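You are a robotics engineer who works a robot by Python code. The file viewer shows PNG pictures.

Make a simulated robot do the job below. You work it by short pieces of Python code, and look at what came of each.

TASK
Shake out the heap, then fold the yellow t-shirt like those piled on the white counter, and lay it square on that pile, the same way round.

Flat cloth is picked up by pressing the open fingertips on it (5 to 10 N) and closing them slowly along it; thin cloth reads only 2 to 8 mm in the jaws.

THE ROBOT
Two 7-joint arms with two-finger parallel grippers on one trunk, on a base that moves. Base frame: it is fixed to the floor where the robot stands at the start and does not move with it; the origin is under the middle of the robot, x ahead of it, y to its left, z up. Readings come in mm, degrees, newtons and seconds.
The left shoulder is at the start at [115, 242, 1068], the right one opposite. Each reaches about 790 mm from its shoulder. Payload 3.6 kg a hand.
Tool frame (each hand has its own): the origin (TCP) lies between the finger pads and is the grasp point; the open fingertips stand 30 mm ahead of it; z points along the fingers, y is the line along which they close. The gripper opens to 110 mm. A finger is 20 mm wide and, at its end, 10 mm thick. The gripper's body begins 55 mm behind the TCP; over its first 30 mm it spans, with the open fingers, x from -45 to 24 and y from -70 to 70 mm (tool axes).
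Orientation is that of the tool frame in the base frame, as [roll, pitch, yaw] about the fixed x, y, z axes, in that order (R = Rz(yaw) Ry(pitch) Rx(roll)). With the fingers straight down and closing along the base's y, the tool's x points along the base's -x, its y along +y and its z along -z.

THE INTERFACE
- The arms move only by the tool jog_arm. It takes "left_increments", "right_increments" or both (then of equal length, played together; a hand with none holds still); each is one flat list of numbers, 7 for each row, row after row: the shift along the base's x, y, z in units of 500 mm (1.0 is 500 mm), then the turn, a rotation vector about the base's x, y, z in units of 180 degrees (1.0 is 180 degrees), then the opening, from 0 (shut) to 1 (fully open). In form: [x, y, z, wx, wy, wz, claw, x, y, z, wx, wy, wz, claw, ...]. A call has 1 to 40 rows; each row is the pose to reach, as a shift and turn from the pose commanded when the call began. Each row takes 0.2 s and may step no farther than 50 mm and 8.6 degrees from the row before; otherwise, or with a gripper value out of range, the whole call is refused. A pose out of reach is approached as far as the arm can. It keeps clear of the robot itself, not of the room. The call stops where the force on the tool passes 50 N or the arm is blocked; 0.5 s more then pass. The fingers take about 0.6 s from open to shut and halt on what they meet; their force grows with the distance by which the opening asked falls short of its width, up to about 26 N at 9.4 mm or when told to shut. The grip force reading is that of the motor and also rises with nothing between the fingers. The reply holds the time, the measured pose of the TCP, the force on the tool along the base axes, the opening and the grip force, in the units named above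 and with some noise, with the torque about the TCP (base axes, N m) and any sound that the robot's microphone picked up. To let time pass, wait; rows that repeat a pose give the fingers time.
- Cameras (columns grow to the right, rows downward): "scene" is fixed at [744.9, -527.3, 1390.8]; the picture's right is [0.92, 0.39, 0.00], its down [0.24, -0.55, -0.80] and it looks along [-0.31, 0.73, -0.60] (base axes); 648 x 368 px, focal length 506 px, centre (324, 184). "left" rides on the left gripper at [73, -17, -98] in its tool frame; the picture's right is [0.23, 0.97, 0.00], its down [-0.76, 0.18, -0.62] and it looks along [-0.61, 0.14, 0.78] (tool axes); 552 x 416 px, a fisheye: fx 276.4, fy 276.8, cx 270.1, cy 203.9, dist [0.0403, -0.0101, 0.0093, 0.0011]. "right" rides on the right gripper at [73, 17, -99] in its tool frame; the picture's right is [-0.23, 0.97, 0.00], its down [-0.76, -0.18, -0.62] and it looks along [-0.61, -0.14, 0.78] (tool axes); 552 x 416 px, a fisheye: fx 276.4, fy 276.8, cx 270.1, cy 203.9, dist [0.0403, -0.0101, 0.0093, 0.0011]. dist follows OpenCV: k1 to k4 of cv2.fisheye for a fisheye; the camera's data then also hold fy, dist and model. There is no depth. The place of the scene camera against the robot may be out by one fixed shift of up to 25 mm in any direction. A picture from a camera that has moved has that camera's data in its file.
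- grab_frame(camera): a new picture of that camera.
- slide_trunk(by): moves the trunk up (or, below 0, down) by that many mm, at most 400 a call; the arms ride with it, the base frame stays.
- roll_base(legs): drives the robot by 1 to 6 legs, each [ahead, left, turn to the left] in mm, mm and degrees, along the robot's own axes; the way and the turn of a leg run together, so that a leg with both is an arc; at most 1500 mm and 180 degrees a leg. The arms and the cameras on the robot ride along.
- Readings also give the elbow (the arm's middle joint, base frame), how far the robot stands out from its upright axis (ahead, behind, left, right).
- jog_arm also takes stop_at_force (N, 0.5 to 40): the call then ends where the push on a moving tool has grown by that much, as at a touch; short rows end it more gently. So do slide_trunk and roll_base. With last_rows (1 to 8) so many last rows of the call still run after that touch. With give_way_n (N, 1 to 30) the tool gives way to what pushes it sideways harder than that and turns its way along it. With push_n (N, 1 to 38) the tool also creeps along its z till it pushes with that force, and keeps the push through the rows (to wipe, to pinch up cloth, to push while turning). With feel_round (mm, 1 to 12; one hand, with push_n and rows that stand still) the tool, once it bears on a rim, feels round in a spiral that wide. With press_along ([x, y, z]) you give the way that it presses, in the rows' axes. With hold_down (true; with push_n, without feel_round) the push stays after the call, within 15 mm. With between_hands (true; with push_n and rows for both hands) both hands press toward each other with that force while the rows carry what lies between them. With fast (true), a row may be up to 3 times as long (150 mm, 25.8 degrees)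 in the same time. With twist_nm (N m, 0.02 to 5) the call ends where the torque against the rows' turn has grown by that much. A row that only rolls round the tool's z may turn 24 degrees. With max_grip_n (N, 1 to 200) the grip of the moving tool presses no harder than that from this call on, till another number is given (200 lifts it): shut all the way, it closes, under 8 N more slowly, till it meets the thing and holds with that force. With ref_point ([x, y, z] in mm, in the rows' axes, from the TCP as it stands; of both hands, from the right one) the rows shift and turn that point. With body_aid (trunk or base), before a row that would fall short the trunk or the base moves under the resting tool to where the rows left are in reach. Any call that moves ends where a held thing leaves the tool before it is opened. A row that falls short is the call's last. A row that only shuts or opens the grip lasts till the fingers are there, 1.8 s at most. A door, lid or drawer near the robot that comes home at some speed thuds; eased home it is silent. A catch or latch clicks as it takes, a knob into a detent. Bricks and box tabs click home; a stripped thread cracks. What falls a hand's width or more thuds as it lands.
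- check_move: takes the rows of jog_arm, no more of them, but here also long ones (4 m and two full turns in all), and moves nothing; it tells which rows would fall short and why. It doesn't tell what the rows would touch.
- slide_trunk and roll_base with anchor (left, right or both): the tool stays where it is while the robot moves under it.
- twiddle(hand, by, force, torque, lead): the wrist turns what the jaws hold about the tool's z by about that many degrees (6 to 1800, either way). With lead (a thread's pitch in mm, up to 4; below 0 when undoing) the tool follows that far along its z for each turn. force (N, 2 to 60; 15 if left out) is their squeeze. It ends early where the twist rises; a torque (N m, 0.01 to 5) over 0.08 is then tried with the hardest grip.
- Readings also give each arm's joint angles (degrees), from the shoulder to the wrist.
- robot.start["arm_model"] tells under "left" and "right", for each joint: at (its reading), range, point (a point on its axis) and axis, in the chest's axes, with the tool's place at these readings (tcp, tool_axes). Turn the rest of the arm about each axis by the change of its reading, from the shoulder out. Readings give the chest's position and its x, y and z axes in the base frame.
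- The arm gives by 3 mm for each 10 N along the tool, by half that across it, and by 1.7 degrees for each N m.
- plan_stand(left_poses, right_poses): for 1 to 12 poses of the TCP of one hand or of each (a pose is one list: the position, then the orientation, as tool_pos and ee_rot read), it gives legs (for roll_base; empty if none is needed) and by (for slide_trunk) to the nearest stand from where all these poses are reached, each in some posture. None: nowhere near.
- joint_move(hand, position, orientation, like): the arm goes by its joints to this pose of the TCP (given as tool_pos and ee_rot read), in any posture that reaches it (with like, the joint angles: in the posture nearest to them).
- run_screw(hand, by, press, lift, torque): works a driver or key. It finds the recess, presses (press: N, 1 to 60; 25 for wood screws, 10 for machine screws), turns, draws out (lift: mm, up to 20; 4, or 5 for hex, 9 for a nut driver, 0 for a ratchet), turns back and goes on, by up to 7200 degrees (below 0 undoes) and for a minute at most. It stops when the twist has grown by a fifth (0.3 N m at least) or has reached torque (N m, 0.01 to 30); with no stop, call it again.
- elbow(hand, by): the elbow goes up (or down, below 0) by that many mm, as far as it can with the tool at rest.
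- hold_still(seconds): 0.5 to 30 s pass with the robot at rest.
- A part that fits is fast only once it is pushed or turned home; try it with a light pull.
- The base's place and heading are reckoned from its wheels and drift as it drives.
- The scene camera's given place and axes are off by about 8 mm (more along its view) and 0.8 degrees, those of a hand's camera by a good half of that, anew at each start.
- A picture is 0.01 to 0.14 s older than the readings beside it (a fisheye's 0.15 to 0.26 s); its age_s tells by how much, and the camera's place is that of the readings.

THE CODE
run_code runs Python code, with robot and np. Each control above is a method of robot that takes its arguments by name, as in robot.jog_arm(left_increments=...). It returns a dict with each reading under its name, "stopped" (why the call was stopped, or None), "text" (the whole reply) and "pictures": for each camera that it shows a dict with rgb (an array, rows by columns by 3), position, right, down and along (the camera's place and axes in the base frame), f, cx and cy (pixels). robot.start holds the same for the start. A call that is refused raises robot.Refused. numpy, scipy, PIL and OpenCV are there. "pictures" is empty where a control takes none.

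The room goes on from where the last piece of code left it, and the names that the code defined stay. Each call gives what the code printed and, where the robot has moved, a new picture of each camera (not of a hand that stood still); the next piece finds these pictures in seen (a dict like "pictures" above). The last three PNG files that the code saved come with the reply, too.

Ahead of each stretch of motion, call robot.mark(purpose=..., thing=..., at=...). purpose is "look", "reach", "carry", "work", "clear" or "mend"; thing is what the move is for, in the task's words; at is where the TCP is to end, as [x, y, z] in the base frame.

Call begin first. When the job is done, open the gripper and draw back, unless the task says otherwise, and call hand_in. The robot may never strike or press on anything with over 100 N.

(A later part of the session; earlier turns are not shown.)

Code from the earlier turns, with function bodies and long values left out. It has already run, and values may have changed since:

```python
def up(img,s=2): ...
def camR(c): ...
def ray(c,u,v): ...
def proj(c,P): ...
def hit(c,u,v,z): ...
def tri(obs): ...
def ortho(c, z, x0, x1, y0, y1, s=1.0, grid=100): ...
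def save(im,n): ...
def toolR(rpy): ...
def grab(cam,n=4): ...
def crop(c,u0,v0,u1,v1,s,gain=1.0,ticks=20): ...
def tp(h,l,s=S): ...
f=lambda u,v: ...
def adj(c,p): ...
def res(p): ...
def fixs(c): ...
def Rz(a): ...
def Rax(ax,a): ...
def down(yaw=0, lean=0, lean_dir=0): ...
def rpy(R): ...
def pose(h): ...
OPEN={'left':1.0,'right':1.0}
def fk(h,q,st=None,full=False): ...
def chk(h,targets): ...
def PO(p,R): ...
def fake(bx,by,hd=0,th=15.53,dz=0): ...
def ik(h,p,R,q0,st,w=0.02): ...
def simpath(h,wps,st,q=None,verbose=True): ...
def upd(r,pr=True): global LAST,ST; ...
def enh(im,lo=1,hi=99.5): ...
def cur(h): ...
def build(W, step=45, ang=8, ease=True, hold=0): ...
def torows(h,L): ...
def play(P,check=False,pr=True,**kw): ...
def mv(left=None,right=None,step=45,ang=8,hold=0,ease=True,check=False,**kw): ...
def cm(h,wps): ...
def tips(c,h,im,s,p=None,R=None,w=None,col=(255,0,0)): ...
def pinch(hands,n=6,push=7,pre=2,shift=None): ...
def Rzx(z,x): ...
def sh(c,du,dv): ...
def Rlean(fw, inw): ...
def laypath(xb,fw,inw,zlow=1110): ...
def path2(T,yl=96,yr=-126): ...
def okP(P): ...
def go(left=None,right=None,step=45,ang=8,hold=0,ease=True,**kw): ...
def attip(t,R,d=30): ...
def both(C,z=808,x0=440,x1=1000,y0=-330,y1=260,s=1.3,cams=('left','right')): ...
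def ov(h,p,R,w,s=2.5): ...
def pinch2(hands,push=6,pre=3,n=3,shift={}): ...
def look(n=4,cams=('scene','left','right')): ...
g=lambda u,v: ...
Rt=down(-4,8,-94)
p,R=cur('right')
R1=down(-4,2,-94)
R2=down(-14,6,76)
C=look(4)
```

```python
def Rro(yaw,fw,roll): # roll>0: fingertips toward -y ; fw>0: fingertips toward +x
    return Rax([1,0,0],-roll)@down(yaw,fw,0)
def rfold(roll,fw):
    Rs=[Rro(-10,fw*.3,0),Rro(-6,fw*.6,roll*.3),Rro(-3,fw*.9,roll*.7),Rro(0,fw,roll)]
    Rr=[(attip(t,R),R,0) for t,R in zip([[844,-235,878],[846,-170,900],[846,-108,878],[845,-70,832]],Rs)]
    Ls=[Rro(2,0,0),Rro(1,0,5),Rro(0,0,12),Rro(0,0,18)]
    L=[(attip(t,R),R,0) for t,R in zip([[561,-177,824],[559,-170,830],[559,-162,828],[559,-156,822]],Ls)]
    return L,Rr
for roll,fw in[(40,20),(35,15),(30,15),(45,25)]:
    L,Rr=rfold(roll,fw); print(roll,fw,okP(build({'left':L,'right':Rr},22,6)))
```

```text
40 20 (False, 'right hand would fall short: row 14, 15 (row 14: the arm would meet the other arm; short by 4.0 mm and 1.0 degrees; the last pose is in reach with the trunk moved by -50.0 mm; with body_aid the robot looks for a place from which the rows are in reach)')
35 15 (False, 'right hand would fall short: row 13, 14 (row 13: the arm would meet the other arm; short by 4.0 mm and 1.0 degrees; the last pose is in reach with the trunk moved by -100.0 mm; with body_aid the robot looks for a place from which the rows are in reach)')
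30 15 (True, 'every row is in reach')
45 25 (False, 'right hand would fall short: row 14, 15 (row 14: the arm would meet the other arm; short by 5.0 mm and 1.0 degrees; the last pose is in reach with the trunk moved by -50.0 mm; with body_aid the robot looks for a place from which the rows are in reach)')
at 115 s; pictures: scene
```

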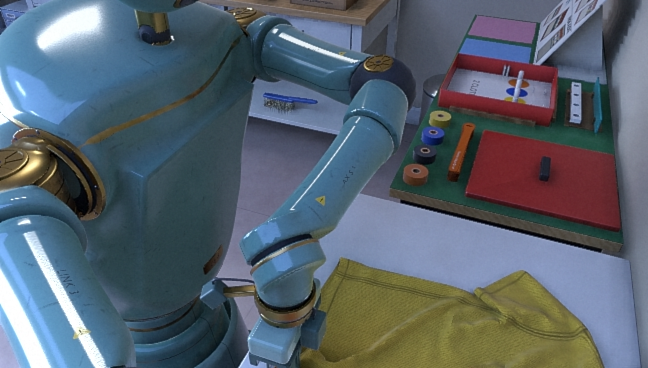

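```python
def rfold(roll,fw,lr):
    Rs=[Rro(-10,fw*.3,0),Rro(-6,fw*.6,roll*.3),Rro(-3,fw*.9,roll*.7),Rro(0,fw,roll)]
    Rr=[(attip(t,R),R,0) for t,R in zip([[844,-235,878],[846,-170,900],[846,-108,878],[845,-72,834]],Rs)]
    Ls=[Rro(2,0,0),Rro(1,0,lr*.3),Rro(0,0,lr*.7),Rro(0,0,lr)]
    L=[(attip(t,R),R,0) for t,R in zip([[561,-178,824],[559,-173,830],[559,-166,828],[559,-160,823]],Ls)]
    return L,Rr
for a in[(38,18,30),(35,15,30),(32,15,25),(30,15,18)]:
    L,Rr=rfold(*a); ok,t=okP(build({'left':L,'right':Rr},22,6)); print(a,ok)
    if ok: break
robot.mark(purpose='work',thing='yellow t-shirt (fold the right side in)',at=Rr[-1][0].tolist())
go(L,Rr,step=22,ang=6)
C=look(4); save(both(C),'b')
```

```text
(38, 18, 30) True
t 118.7 stopped: None
  left [559.5, -144.5, 849.4] [-150.1, 0.0, 179.6] F [0.2, 0.1, 0.3] w 4.0 25.9 q [98.0, 7.0, -94.0, 111.0, 93.0, -69.0, 124.0] elb [598.0, 237.0, 1029.0]
  right [835.1, -54.3, 856.6] [-140.8, 14.3, -168.5] F [-1.0, 0.3, -0.2] w 2.4 25.7 q [111.0, -16.0, -125.0, 43.0, -131.0, 110.0, -163.0] elb [586.0, -147.0, 1082.0]
   left joints allow a turn about the tool's z of: [290.0, -40.0] | right joints allow a turn about the tool's z of: [340.0, -10.0] | robot x, y, heading: [176.9, -16.7, 0.8] | chest position: [272.3, -18.2, 1074.9]
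at 119 s; pictures: scene, right, left, b.png
```

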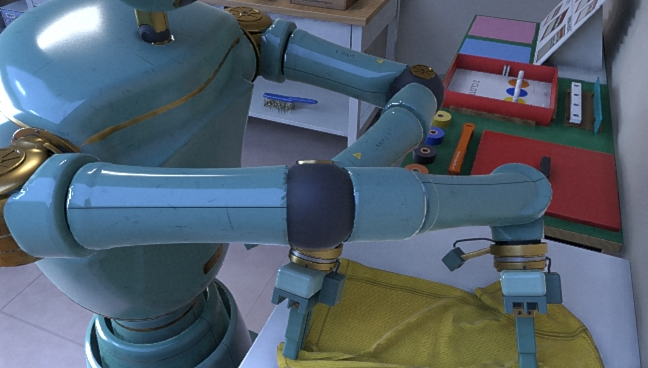

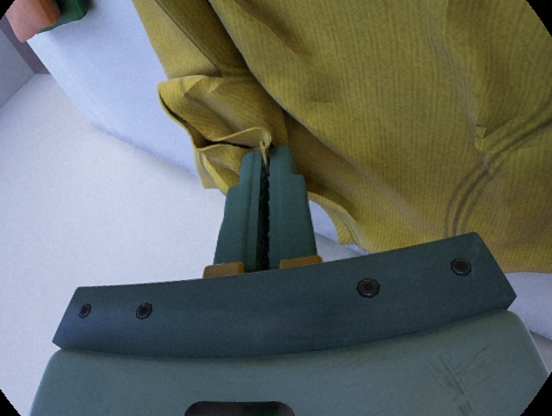

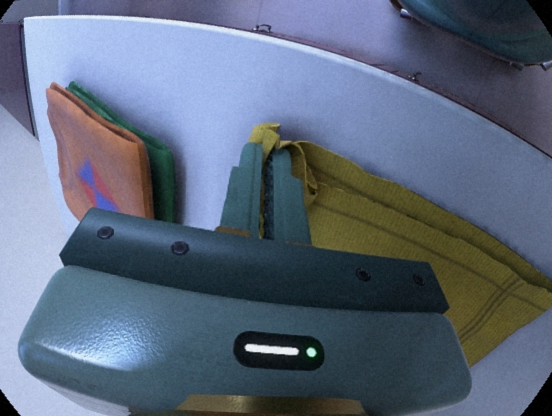

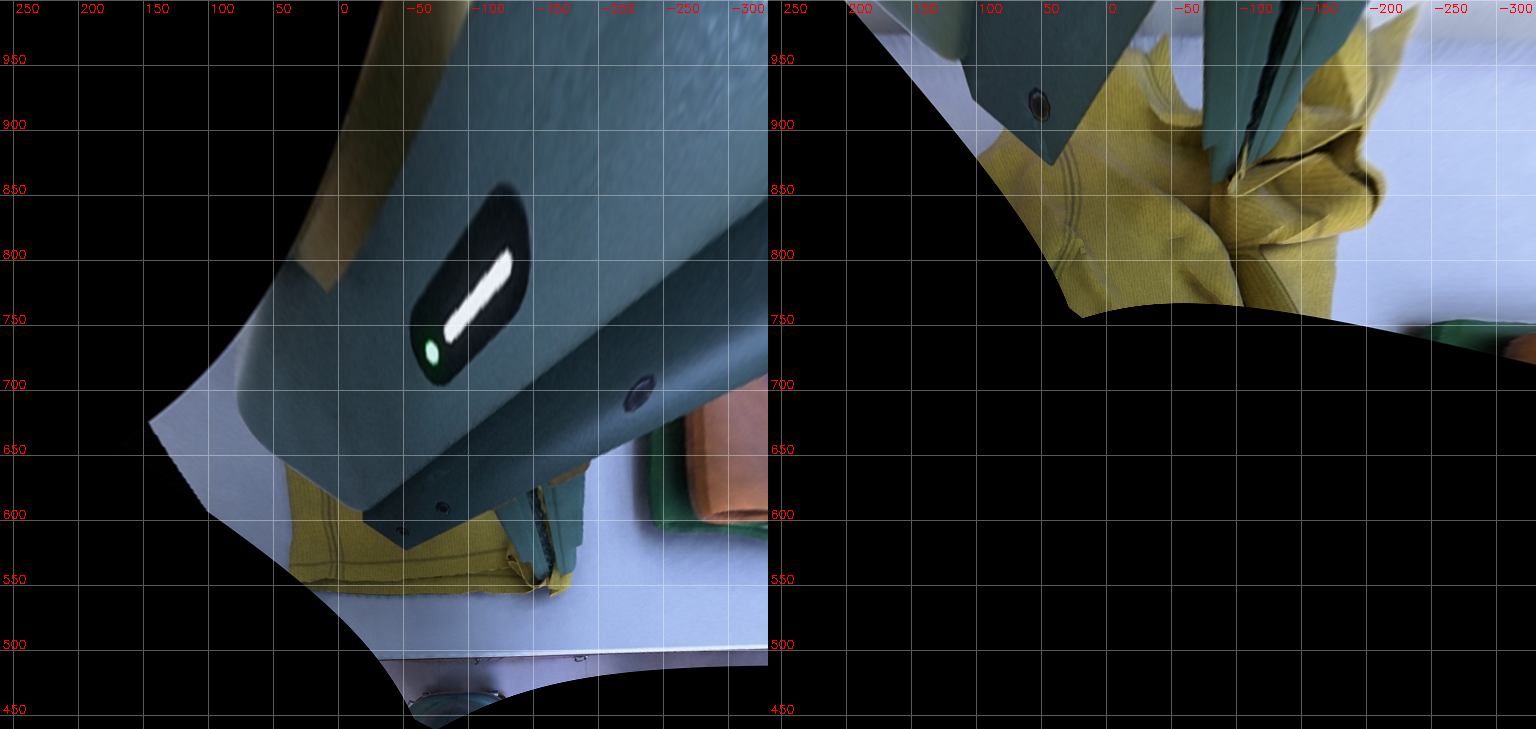

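```python
C=look(8)
save(enh(crop(C['right'],120,0,420,280,4)),'a'); save(enh(crop(C['left'],220,100,400,260,5)),'b'); save(enh(crop(C['scene'],265,250,625,368,4)),'c')
```

```text
at 119 s; pictures: a.png, b.png, c.png
```

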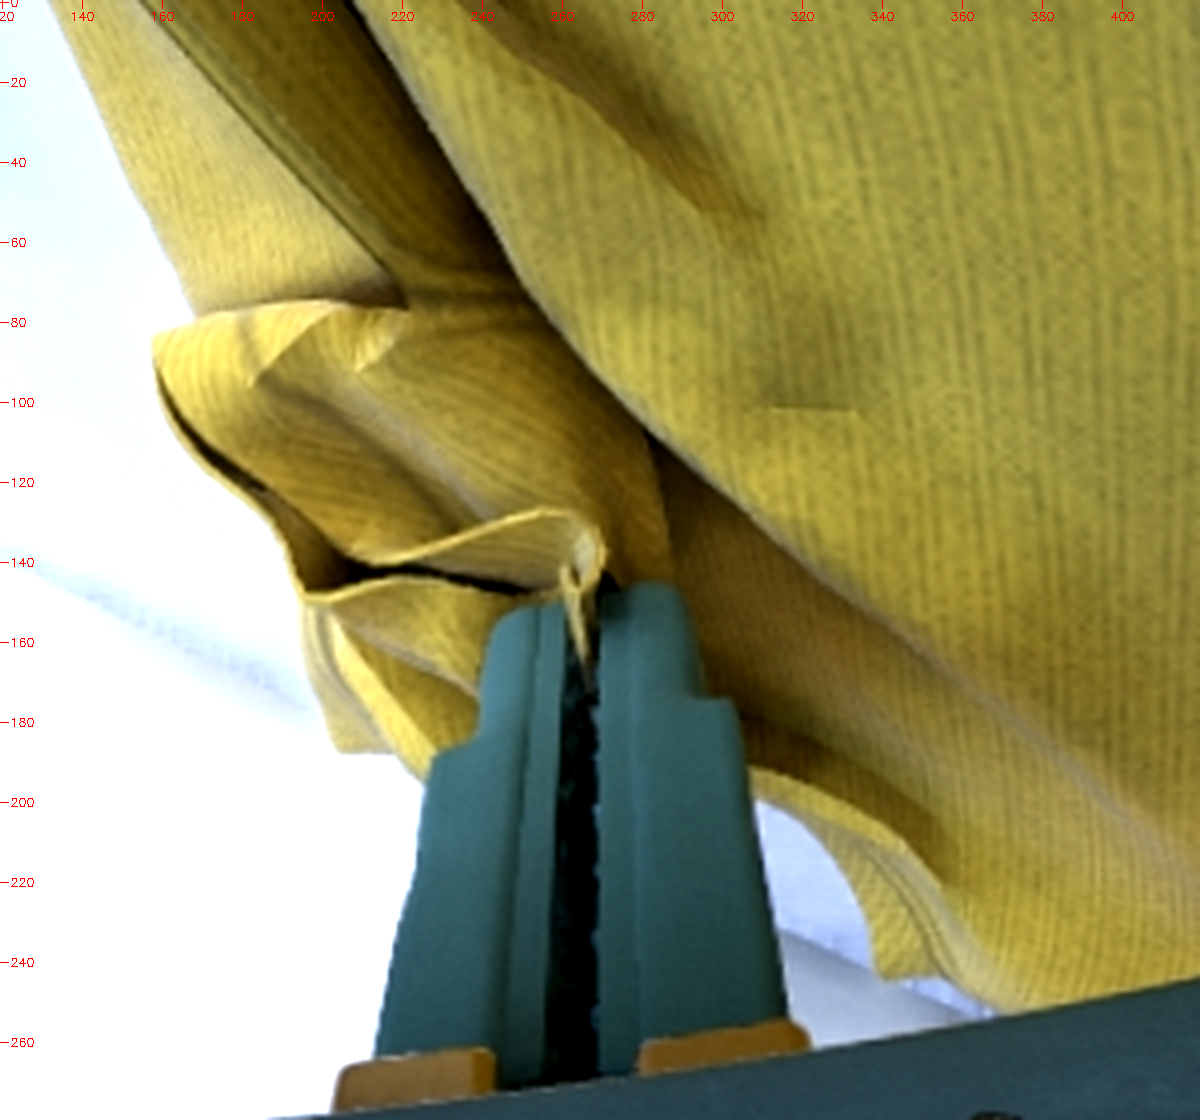

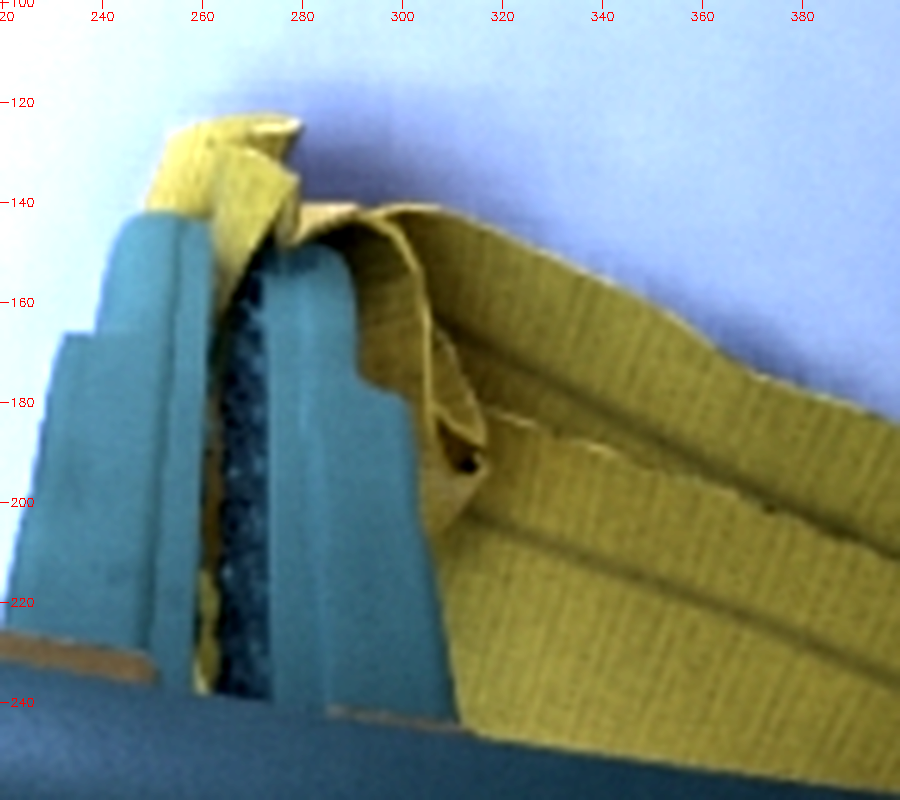

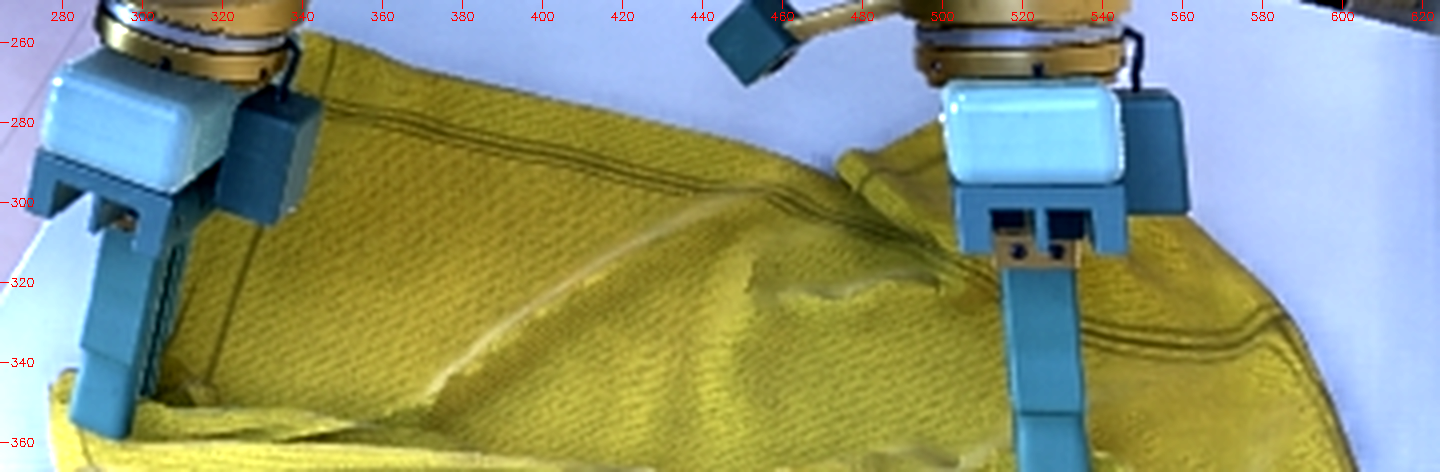

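```python
for roll,fw,lr in[(38,22,35),(34,22,35),(30,22,32),(26,22,30),(22,20,30)]:
    R1=Rro(-3,fw,roll); R0=Rro(0,0,lr)
    L=[(attip([559,-144,822],R0),R0,0)]; Rr=[(attip([843,-42,830],R1),R1,0)]
    ok,t=okP(build({'left':L,'right':Rr},12,4)); print(roll,fw,lr,t[:150])
    if ok: break
robot.mark(purpose='work',thing='yellow t-shirt (fold the right side in)',at=Rr[-1][0].tolist())
go(L,Rr,step=12,ang=4)
C=look(4); save(enh(crop(C['right'],100,0,420,280,4)),'a'); save(both(C),'b')
```

```text
38 22 35 every row is in reach
t 120.2 stopped: None
  left [559.3, -126.6, 846.4] [-145.0, 0.2, 179.8] F [0.5, 0.2, 0.5] w 4.0 26.0 q [94.0, 13.0, -93.0, 116.0, 87.0, -65.0, 122.0] elb [592.0, 270.0, 1010.0]
  right [831.5, -25.0, 852.3] [-140.6, 19.3, -168.3] F [-1.3, 0.0, -0.4] w 2.4 26.3 q [109.0, -20.0, -125.0, 40.0, -133.0, 108.0, -158.0] elb [577.0, -127.0, 1073.0]
   left joints allow a turn about the tool's z of: [290.0, -50.0] | right joints allow a turn about the tool's z of: [340.0, -10.0] | robot x, y, heading: [176.9, -16.7, 0.8] | chest position: [272.2, -18.3, 1074.9]
at 122 s; pictures: scene, right, left, a.png, b.png
```

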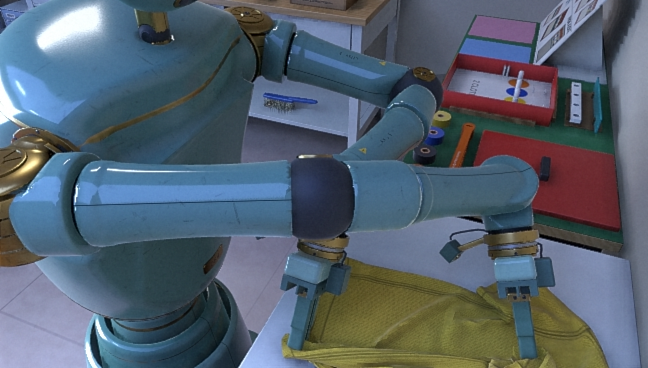

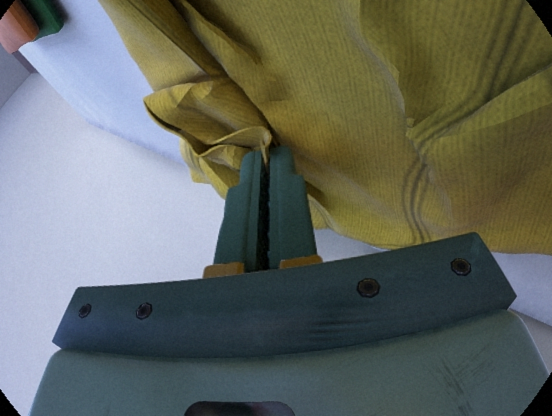

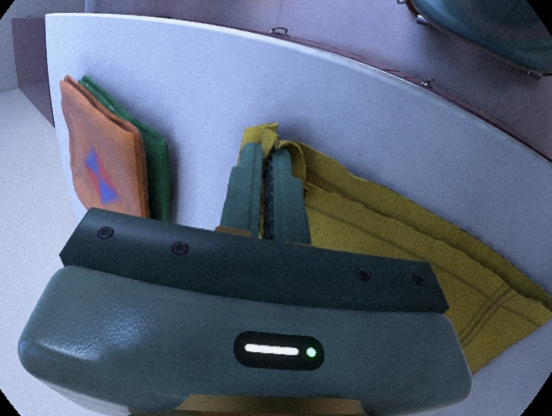

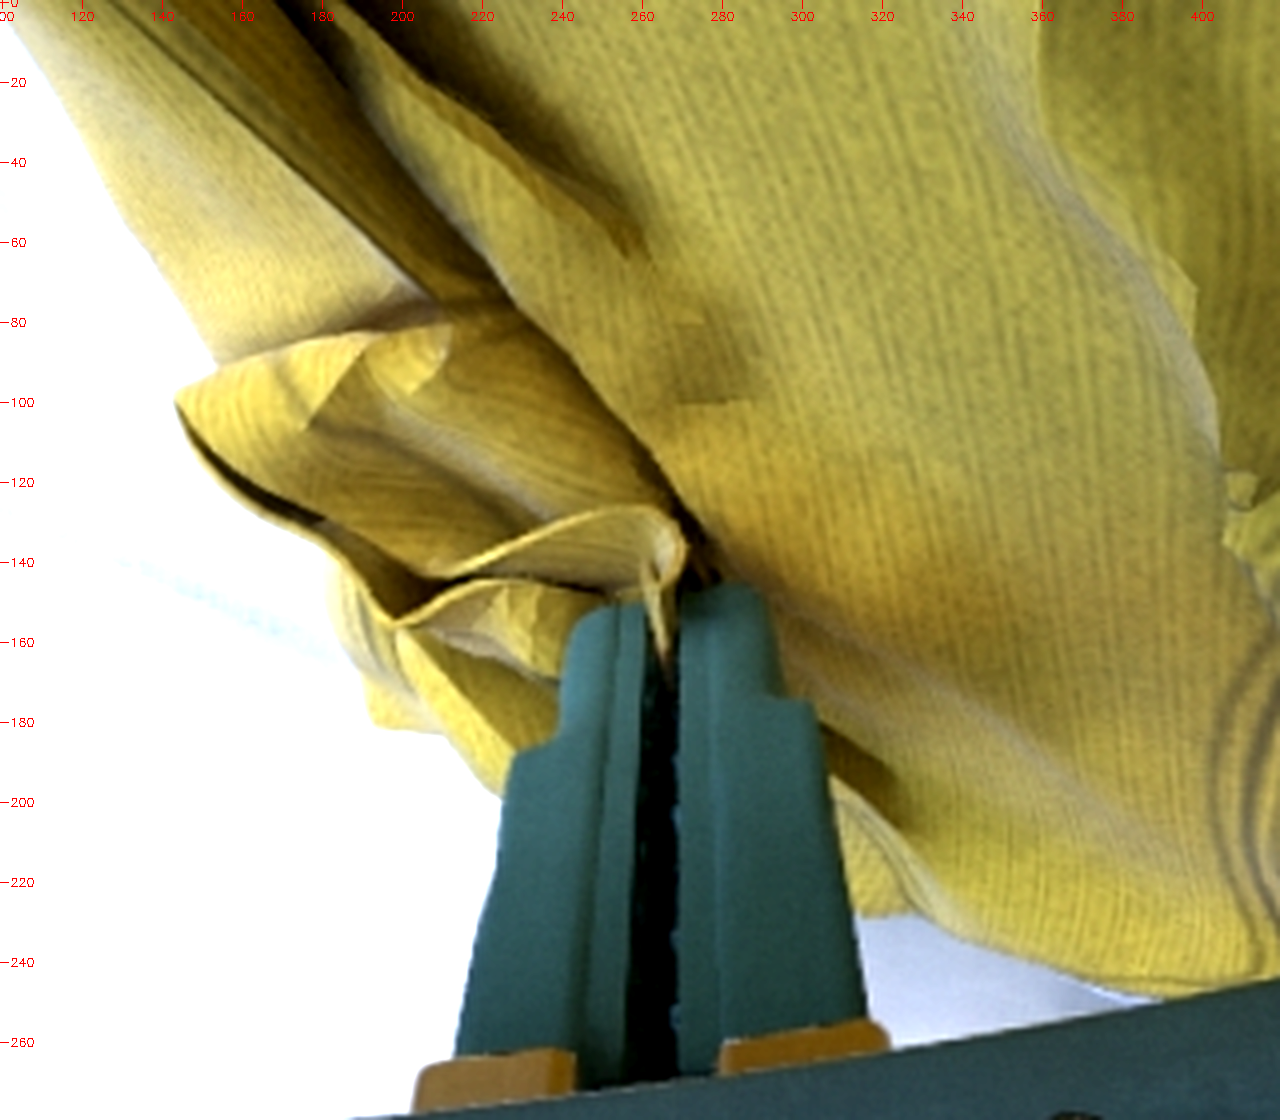

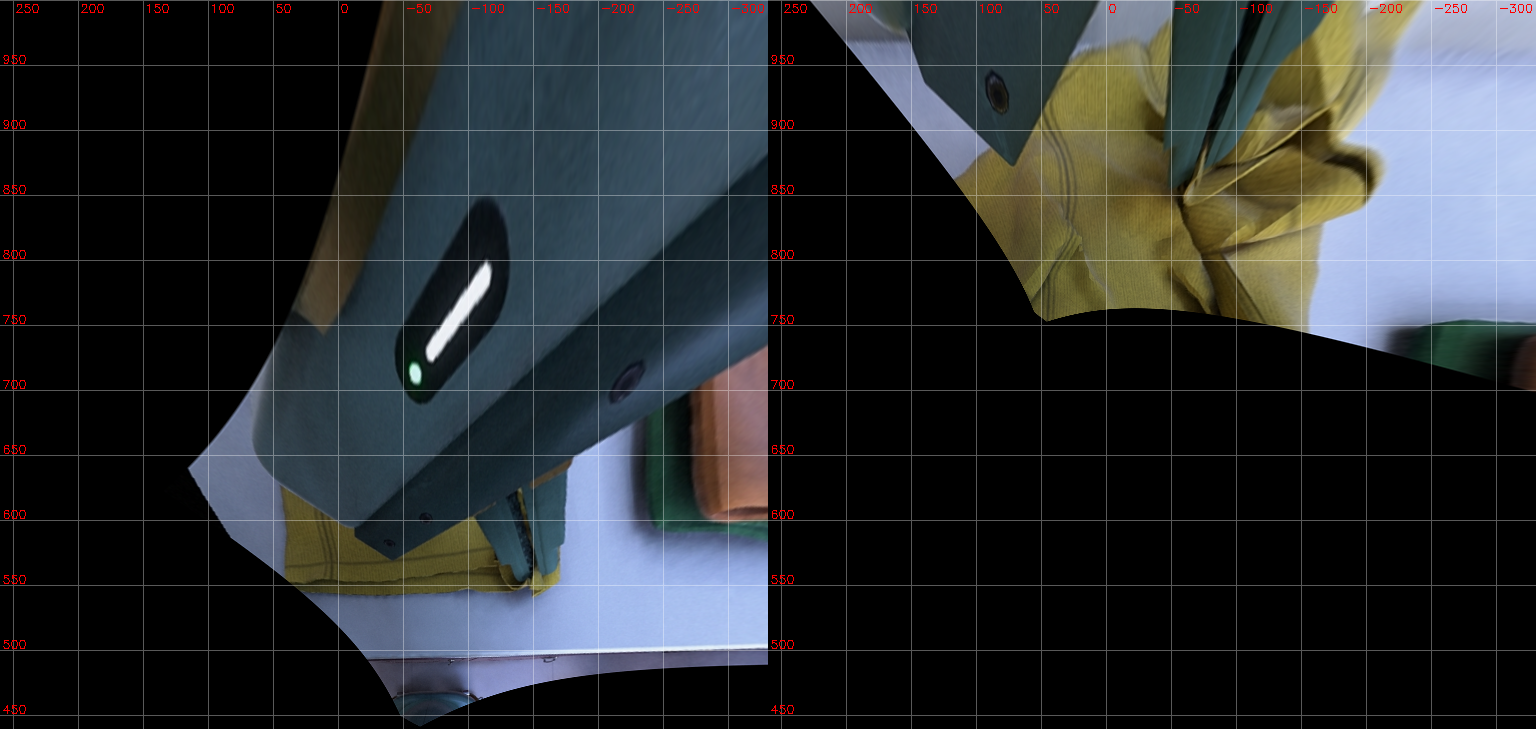

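```python
pl,Rl_=cur('left'); pr_,Rr_=cur('right')
pre={'left':[(pl+[2,0,1],Rl_,.2)],'right':[(pr_+[-3,-2,1],Rr_,.22)]}
OPEN.update(left=.2,right=.22)
Rr1=Rro(-3,22,30); Rl1=Rro(0,0,30)
P1=build({'left':[(pl+[2,22,4],Rl_,.24),(pl+[5,50,55],Rl1,.3)],'right':[(pr_+[-6,14,6],Rro(-3,22,35),.26),(pr_+[-25,25,65],Rr1,.3)]},16,5)
Pall={h:pre[h]+P1[h] for h in P1}; ok,t=okP(Pall); print(t)
if ok:
    robot.mark(purpose='clear',thing='yellow t-shirt',at=[640,-130,1030])
    play(Pall,pr=False)
    L=[([590,20,980],Rro(0,3,12),.6),([620,110,1030],down(0,6,0),1)]
    Rr=[([730,-70,990],Rro(0,12,12),.6),([630,-140,1030],down(0,6,0),1)]
    go(L,Rr)
    C=look(5); save(both(C),'a'); save(ortho(C['scene'],808,440,1000,-300,300,1.5,50),'b')
```

```text
every row is in reach
t 129.9 stopped: None
  left [620.0, 110.7, 1029.6] [-179.7, 5.6, 179.8] F [-0.2, -0.1, -0.1] w 110.0 0.1 q [136.0, 36.0, -96.0, 117.0, 147.0, -108.0, 113.0] elb [518.0, 389.0, 1203.0]
  right [630.3, -140.2, 1030.2] [179.9, 6.2, -179.8] F [0.1, 0.1, 0.1] w 110.0 0.0 q [130.0, 36.0, -88.0, 116.0, -110.0, 116.0, -138.0] elb [541.0, -419.0, 1179.0]
   left joints allow a turn about the tool's z of: [320.0, -90.0] | right joints allow a turn about the tool's z of: [340.0, -30.0] | robot x, y, heading: [176.9, -16.7, 0.8] | chest position: [273.1, -18.2, 1073.4]
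at 130 s; pictures: scene, right, left, a.png, b.png
```

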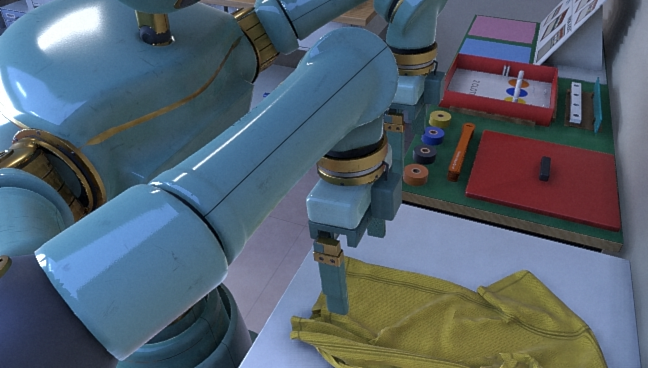

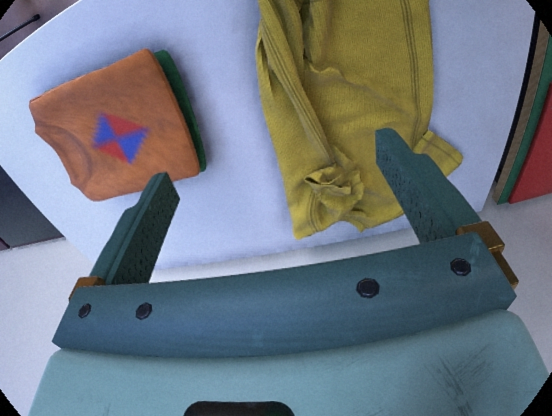

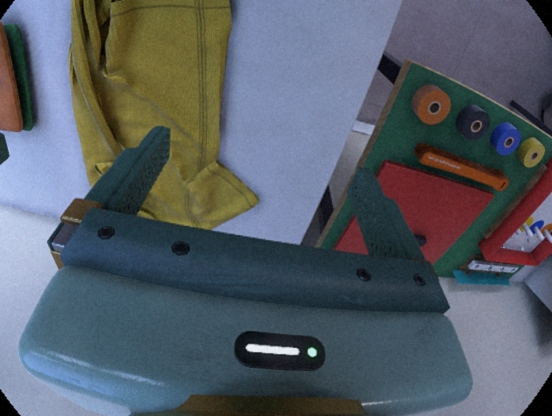

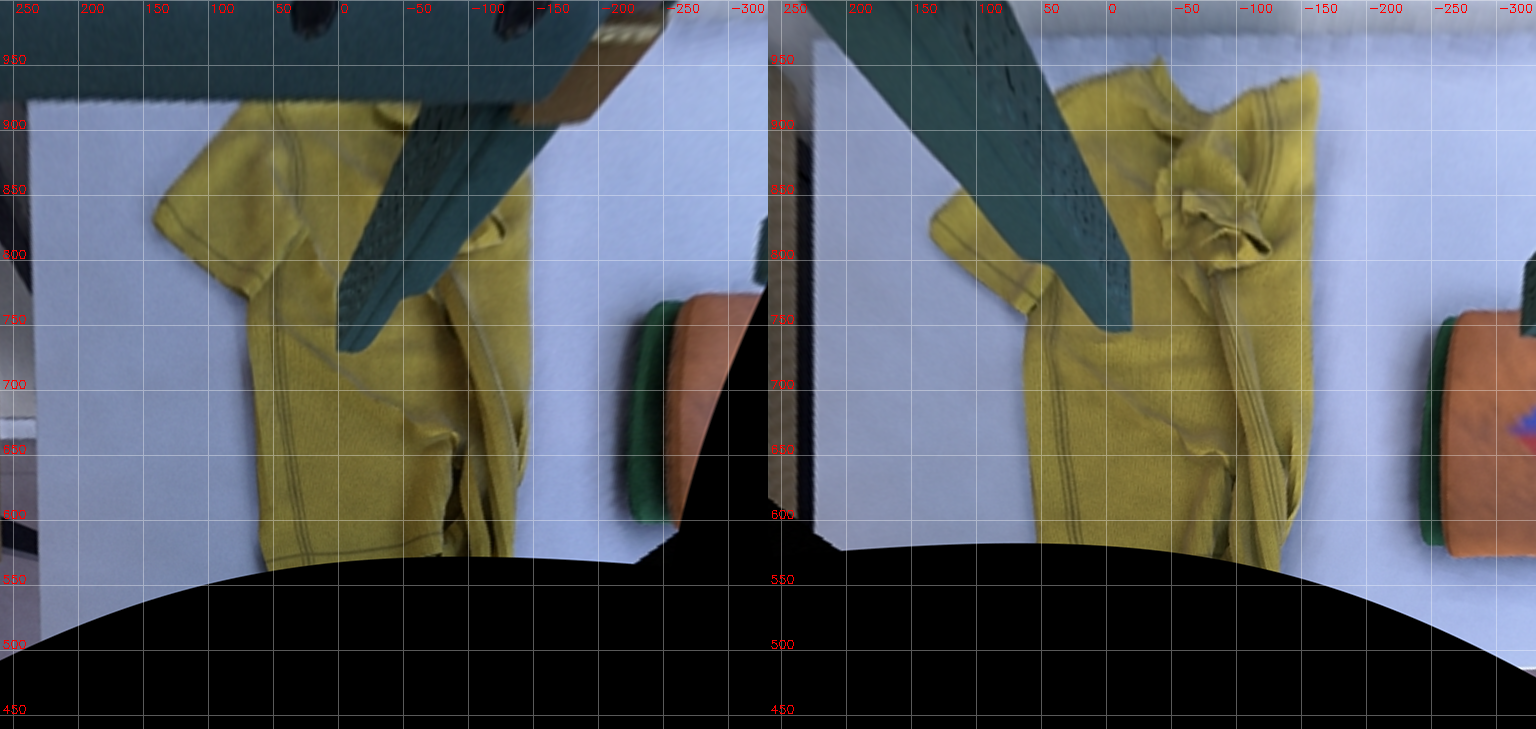

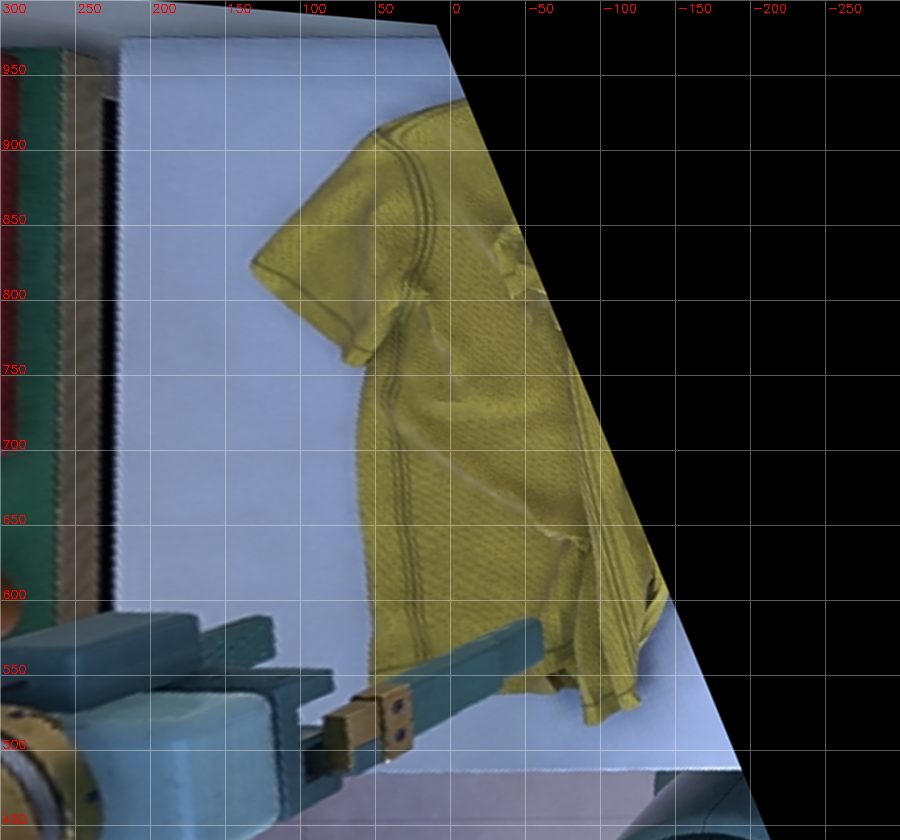

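```python
C=look(10); CG=C
save(enh(crop(C['right'],245,0,400,245,4)),'a'); save(enh(crop(C['left'],60,0,240,230,4)),'b'); save(enh(crop(C['scene'],280,250,620,368,4)),'c')
```

```text
at 130 s; pictures: a.png, b.png, c.png
```

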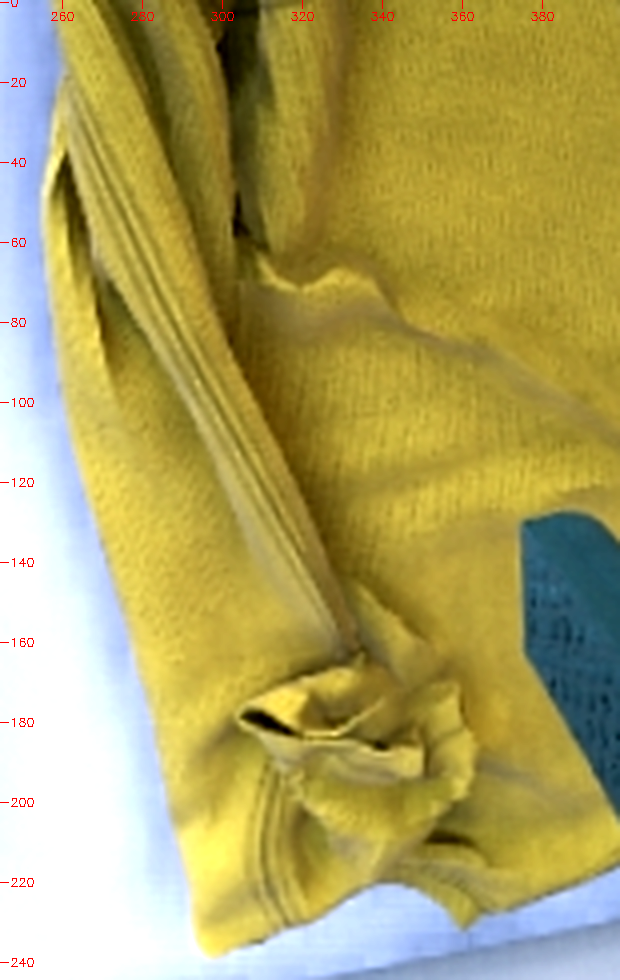

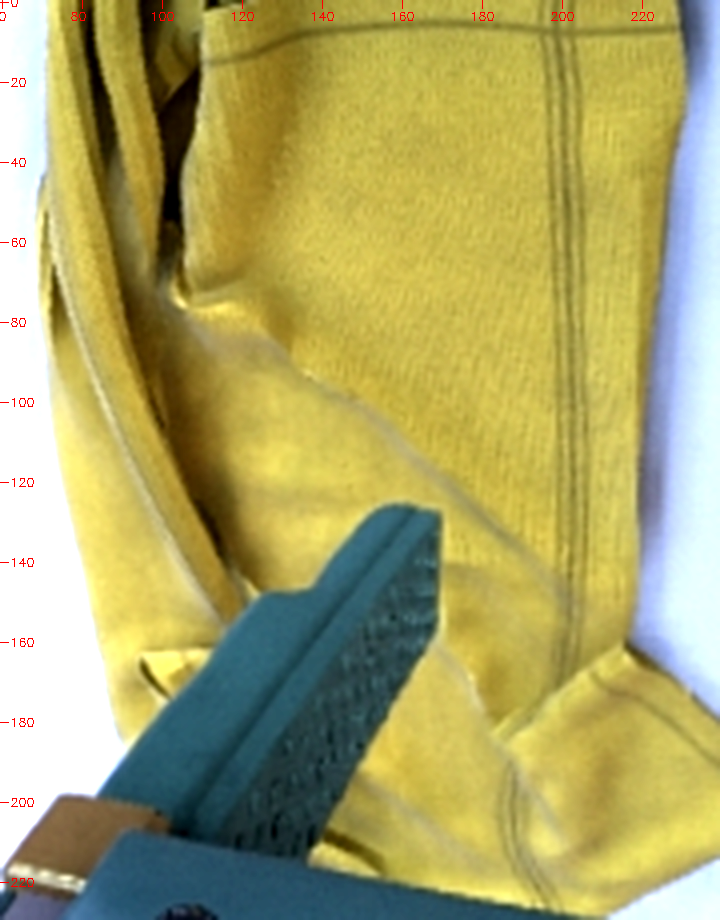

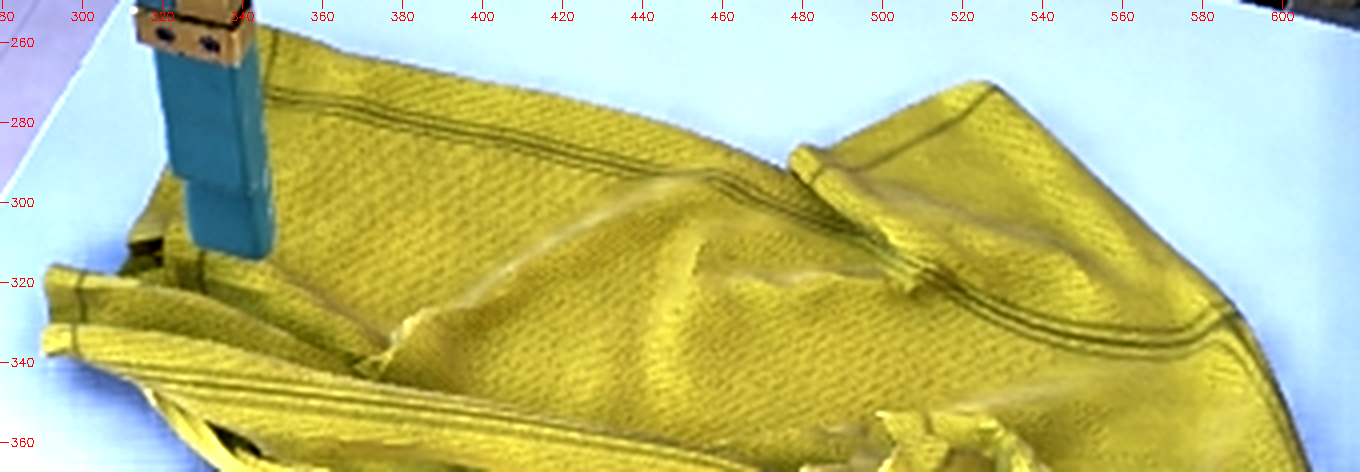

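```python
robot.mark(purpose='reach',thing='yellow t-shirt (right sleeve)',at=[795,-95,905])
go([([835,115,925],down(0,4,0),.35)],[([795,-95,905],down(-12),.4)])
C=look(6); save(up(enh(C['right']['rgb']),2.5)[:700],'a'); save(up(enh(C['left']['rgb']),2.5)[:700],'b')
```

```text
t 131.8 stopped: None
  left [834.5, 116.1, 924.3] [-180.0, 3.6, 179.8] F [-0.1, 0.0, 0.1] w 38.1 0.1 q [112.0, 17.0, -92.0, 61.0, 128.0, -109.0, 78.0] elb [592.0, 292.0, 1101.0]
  right [794.5, -95.2, 905.0] [179.9, 0.1, 167.9] F [-0.1, 0.3, 0.0] w 44.2 0.1 q [113.0, 15.0, -98.0, 69.0, -114.0, 105.0, -147.0] elb [601.0, -311.0, 1106.0]
   left joints allow a turn about the tool's z of: [270.0, -120.0] | right joints allow a turn about the tool's z of: [340.0, -20.0] | robot x, y, heading: [176.8, -16.7, 0.8] | chest position: [272.6, -18.2, 1074.3]
at 132 s; pictures: scene, right, left, a.png, b.png
```

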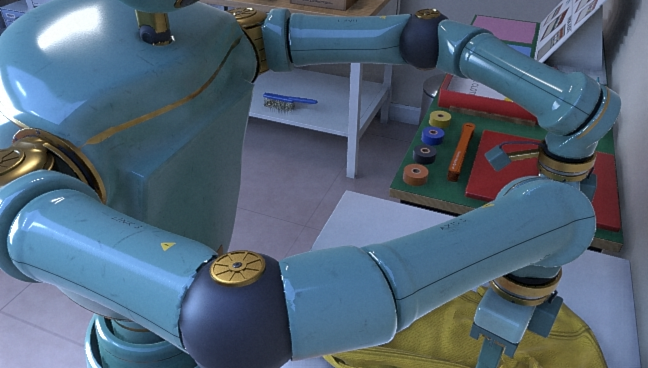

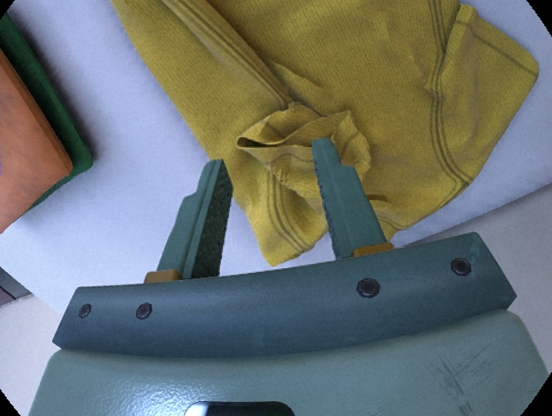

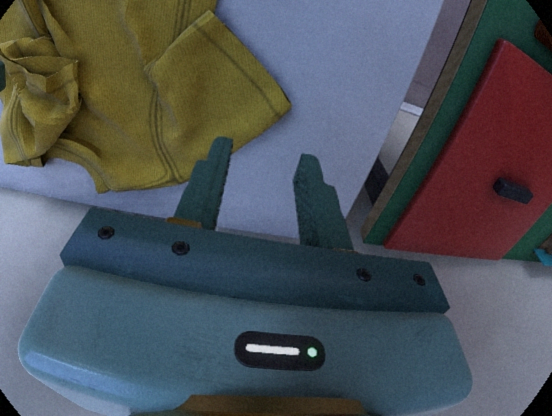

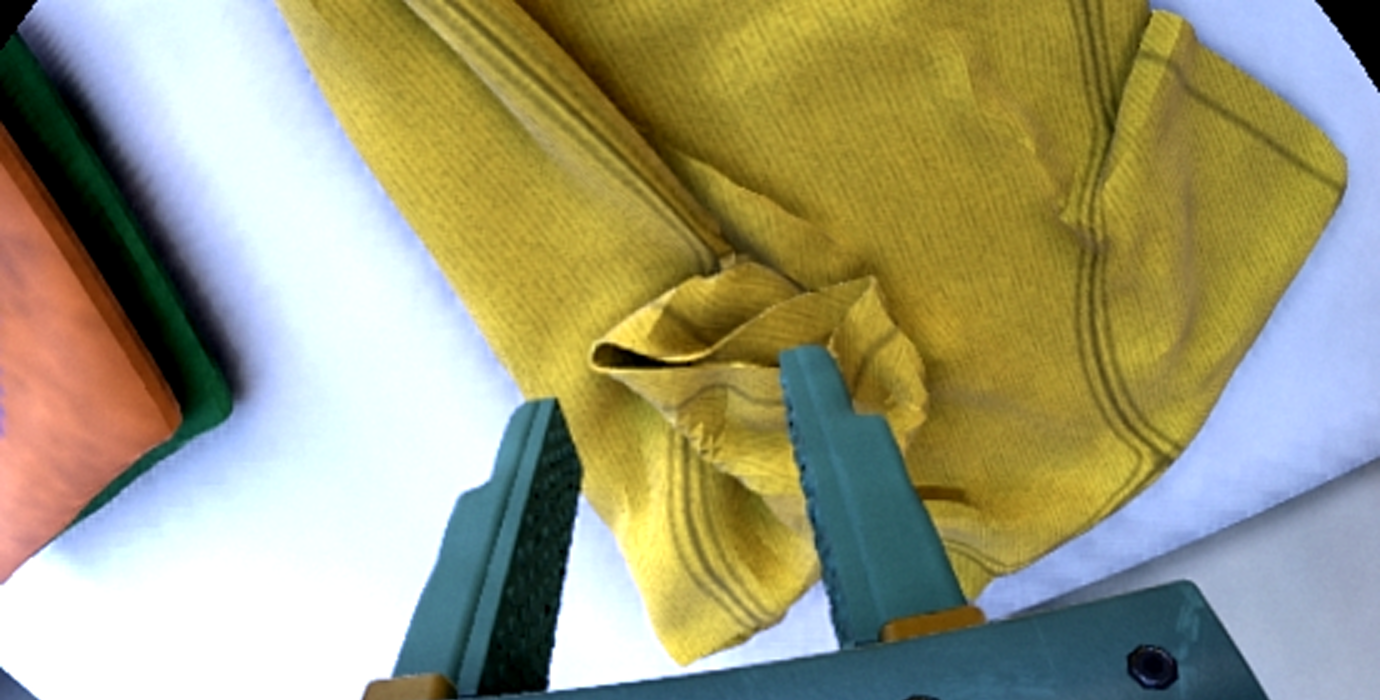

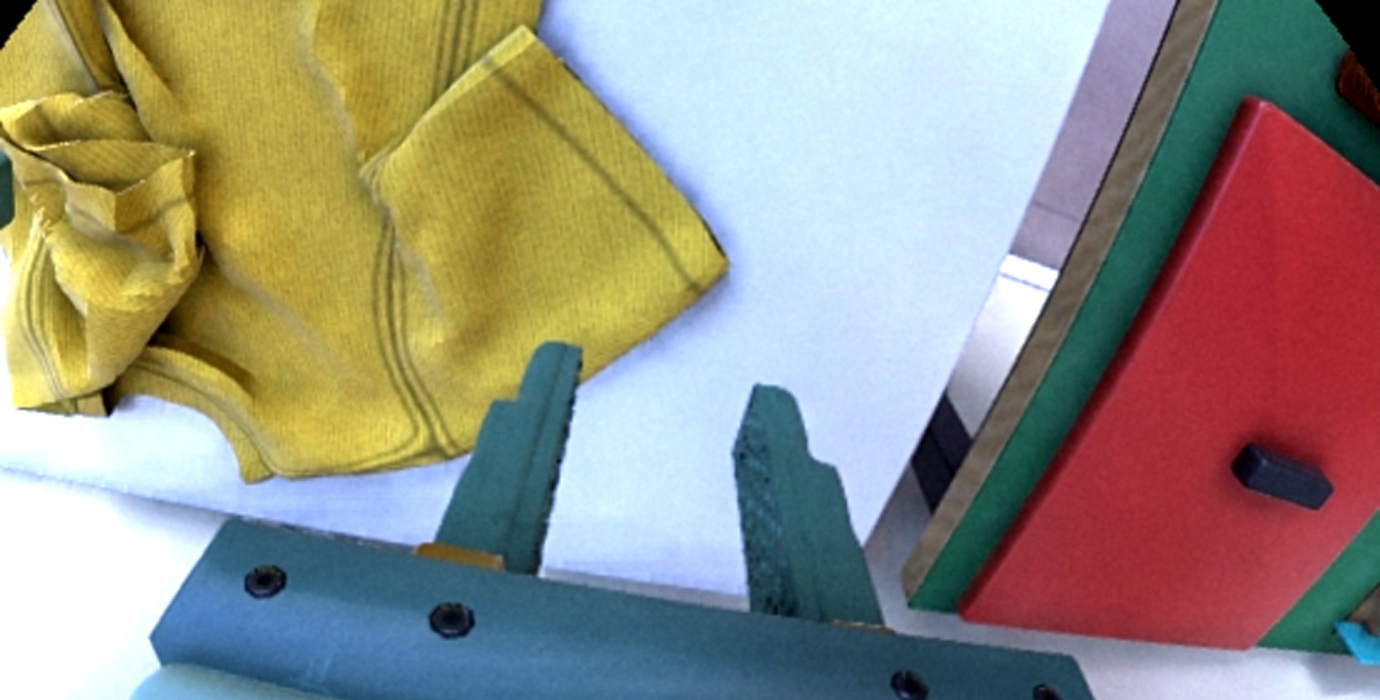

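```python
for n,a,b in [('underarm corner',(592,352),(0,118)),('armpit',(730,260),(112,92)),('old pinch',(875,278),(193,152)),('mid notch',(700,358),(32,150)),('outer bump',(925,410),(200,262)),('shoulder corner',(684,664),(17,407)),('tipR',(757,630),(70,405)),('hpsL',(978,597),(250,482)),('tipL',(1172,455),(438,455)),('Lslv corner',(1346,165),(727,265)),('Lslv under',(1168,12),(527,26)),('Larmpit',(1075,222),(366,170))]:
    print(n,tri([(C['right'],*g(*a)),(C['left'],*g(*b))]))
print(tri([(C['right'],*g(592,352)),(CG['right'],303.5,178.5)]),tri([(C['right'],*g(875,278)),(CG['right'],358.5,170.5)]),tri([(C['right'],*g(730,260)),(CG['right'],334,163)]))
```

```text
underarm corner (array([ 800.5, -125.2,  819.2]), [6.2, 6.2])
armpit (array([794.6, -77.5, 810.7]), [6.1, 6.1])
old pinch (array([813.7, -40.4, 816.6]), [5.4, 5.4])
mid notch (array([808.4, -94.4, 834.7]), [5.3, 5.3])
outer bump (array([854.1, -38.5, 823.2]), [1.4, 1.4])
shoulder corner (array([ 932.7, -158.5,  823.1]), [2.5, 2.5])
tipR (array([ 928. , -124.1,  821.1]), [2.2, 2.2])
hpsL (array([954.9, -35.5, 818.5]), [2.2, 2.2])
tipL (array([914.8,  51.1, 824.1]), [4.3, 4.3])
Lslv corner (array([824.5, 133.6, 821.8]), [4.1, 4.1])
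Lslv under (array([765.5,  65.1, 822.4]), [6.5, 6.5])
Larmpit (array([815.3,  22.7, 820.4]), [4.1, 4.1])
(array([ 795.2, -125.5,  819.4]), [2.0, 2.0]) (array([815. , -40.5, 801.6]), [2.6, 2.6]) (array([791.1, -78.3, 803.8]), [1.4, 1.4])
at 132 s; pictures: none, as the robot has not moved
```

```python
Rt=down(-4,6,86)
robot.mark(purpose='mend',thing='yellow t-shirt (right sleeve)',at=attip([799,-116,816],Rt).tolist())
go(None,[(attip([799,-116,845],Rt),Rt,.33),(attip([799,-116,815],Rt),Rt,.33)],step=18,ang=5)
p,R=cur('right')
play({'right':[(p+[0,2,0],R,.16),(p+[0,4,0],R,0),(p+[0,4,.5],R,0)]})
```

```text
t 133.1 stopped: None
  left [834.9, 115.7, 924.8] [-179.9, 3.8, 179.9] F [-0.2, 0.1, 0.1] w 38.1 0.0 q [111.0, 17.0, -92.0, 61.0, 128.0, -109.0, 78.0] elb [592.0, 292.0, 1101.0]
  right [798.6, -119.2, 844.9] [174.0, -0.1, 175.7] F [0.0, -0.1, 0.3] w 35.9 0.1 q [104.0, 22.0, -94.0, 73.0, -115.0, 96.0, -154.0] elb [595.0, -345.0, 1061.0]
   right joints allow a turn about the tool's z of: [340.0, -20.0] | robot x, y, heading: [176.9, -16.7, 0.8] | chest position: [272.1, -18.4, 1075.0]
t 134.3 stopped: None
  left [834.9, 115.8, 924.8] [-179.9, 3.8, 179.9] F [-0.3, 0.2, 0.0] w 38.1 0.0 q [111.0, 17.0, -92.0, 61.0, 128.0, -109.0, 78.0] elb [592.0, 292.0, 1101.0]
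  right [798.9, -115.1, 845.6] [173.9, 0.1, 176.1] F [0.1, -0.2, 0.1] w 3.1 3.1 q [104.0, 21.0, -94.0, 72.0, -115.0, 96.0, -154.0] elb [596.0, -342.0, 1061.0]
   right joints allow a turn about the tool's z of: [340.0, -20.0] | robot x, y, heading: [176.9, -16.7, 0.8] | chest position: [272.1, -18.3, 1075.1]
at 134 s; pictures: scene, right
```

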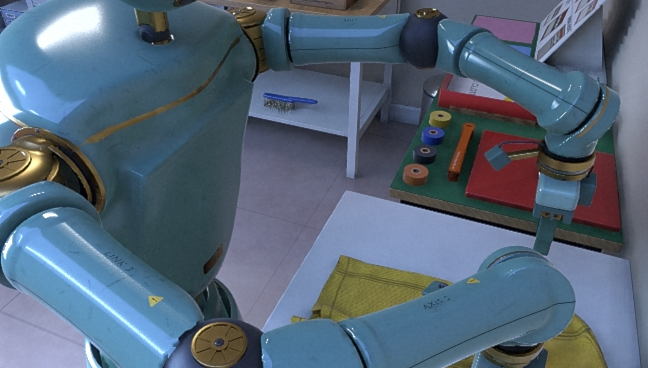

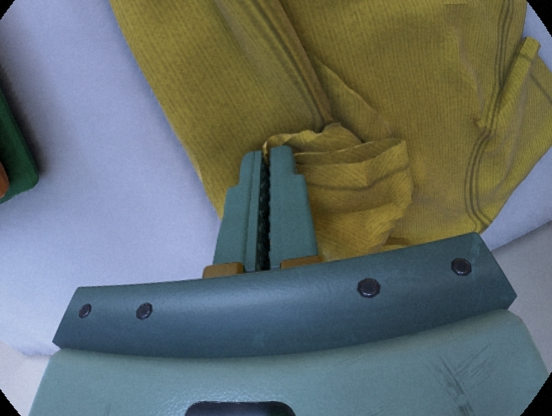

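```python
Ra=Rro(-4,0,0);Rb=Rro(0,0,6);Rc=Rro(3,0,10)
robot.mark(purpose='work',thing='yellow t-shirt (lay the right sleeve flat)',at=attip([774,-52,822],Rc).tolist())
r=go(None,[(attip([793,-100,838],Ra),Ra,0),(attip([782,-74,843],Rb),Rb,0),(attip([774,-52,822],Rc),Rc,0)],step=14,ang=5)
C=look(3); save(up(enh(C['right']['rgb']),2.5)[:700],'a'); save(up(enh(C['left']['rgb']),2.5)[:700],'b')
```

```text
t 136.5 stopped: None
  left [835.0, 115.9, 924.8] [-179.9, 3.8, 179.9] F [-0.3, 0.1, 0.1] w 38.1 0.0 q [111.0, 17.0, -92.0, 61.0, 128.0, -109.0, 78.0] elb [592.0, 292.0, 1101.0]
  right [774.6, -46.1, 851.8] [-170.1, -0.4, -177.0] F [0.1, 0.1, 0.2] w 3.1 3.4 q [110.0, 3.0, -105.0, 64.0, -118.0, 106.0, -156.0] elb [606.0, -245.0, 1088.0]
   right joints allow a turn about the tool's z of: [340.0, -20.0] | robot x, y, heading: [176.9, -16.7, 0.8] | chest position: [272.1, -18.1, 1075.1]
at 136 s; pictures: scene, right, a.png, b.png
```

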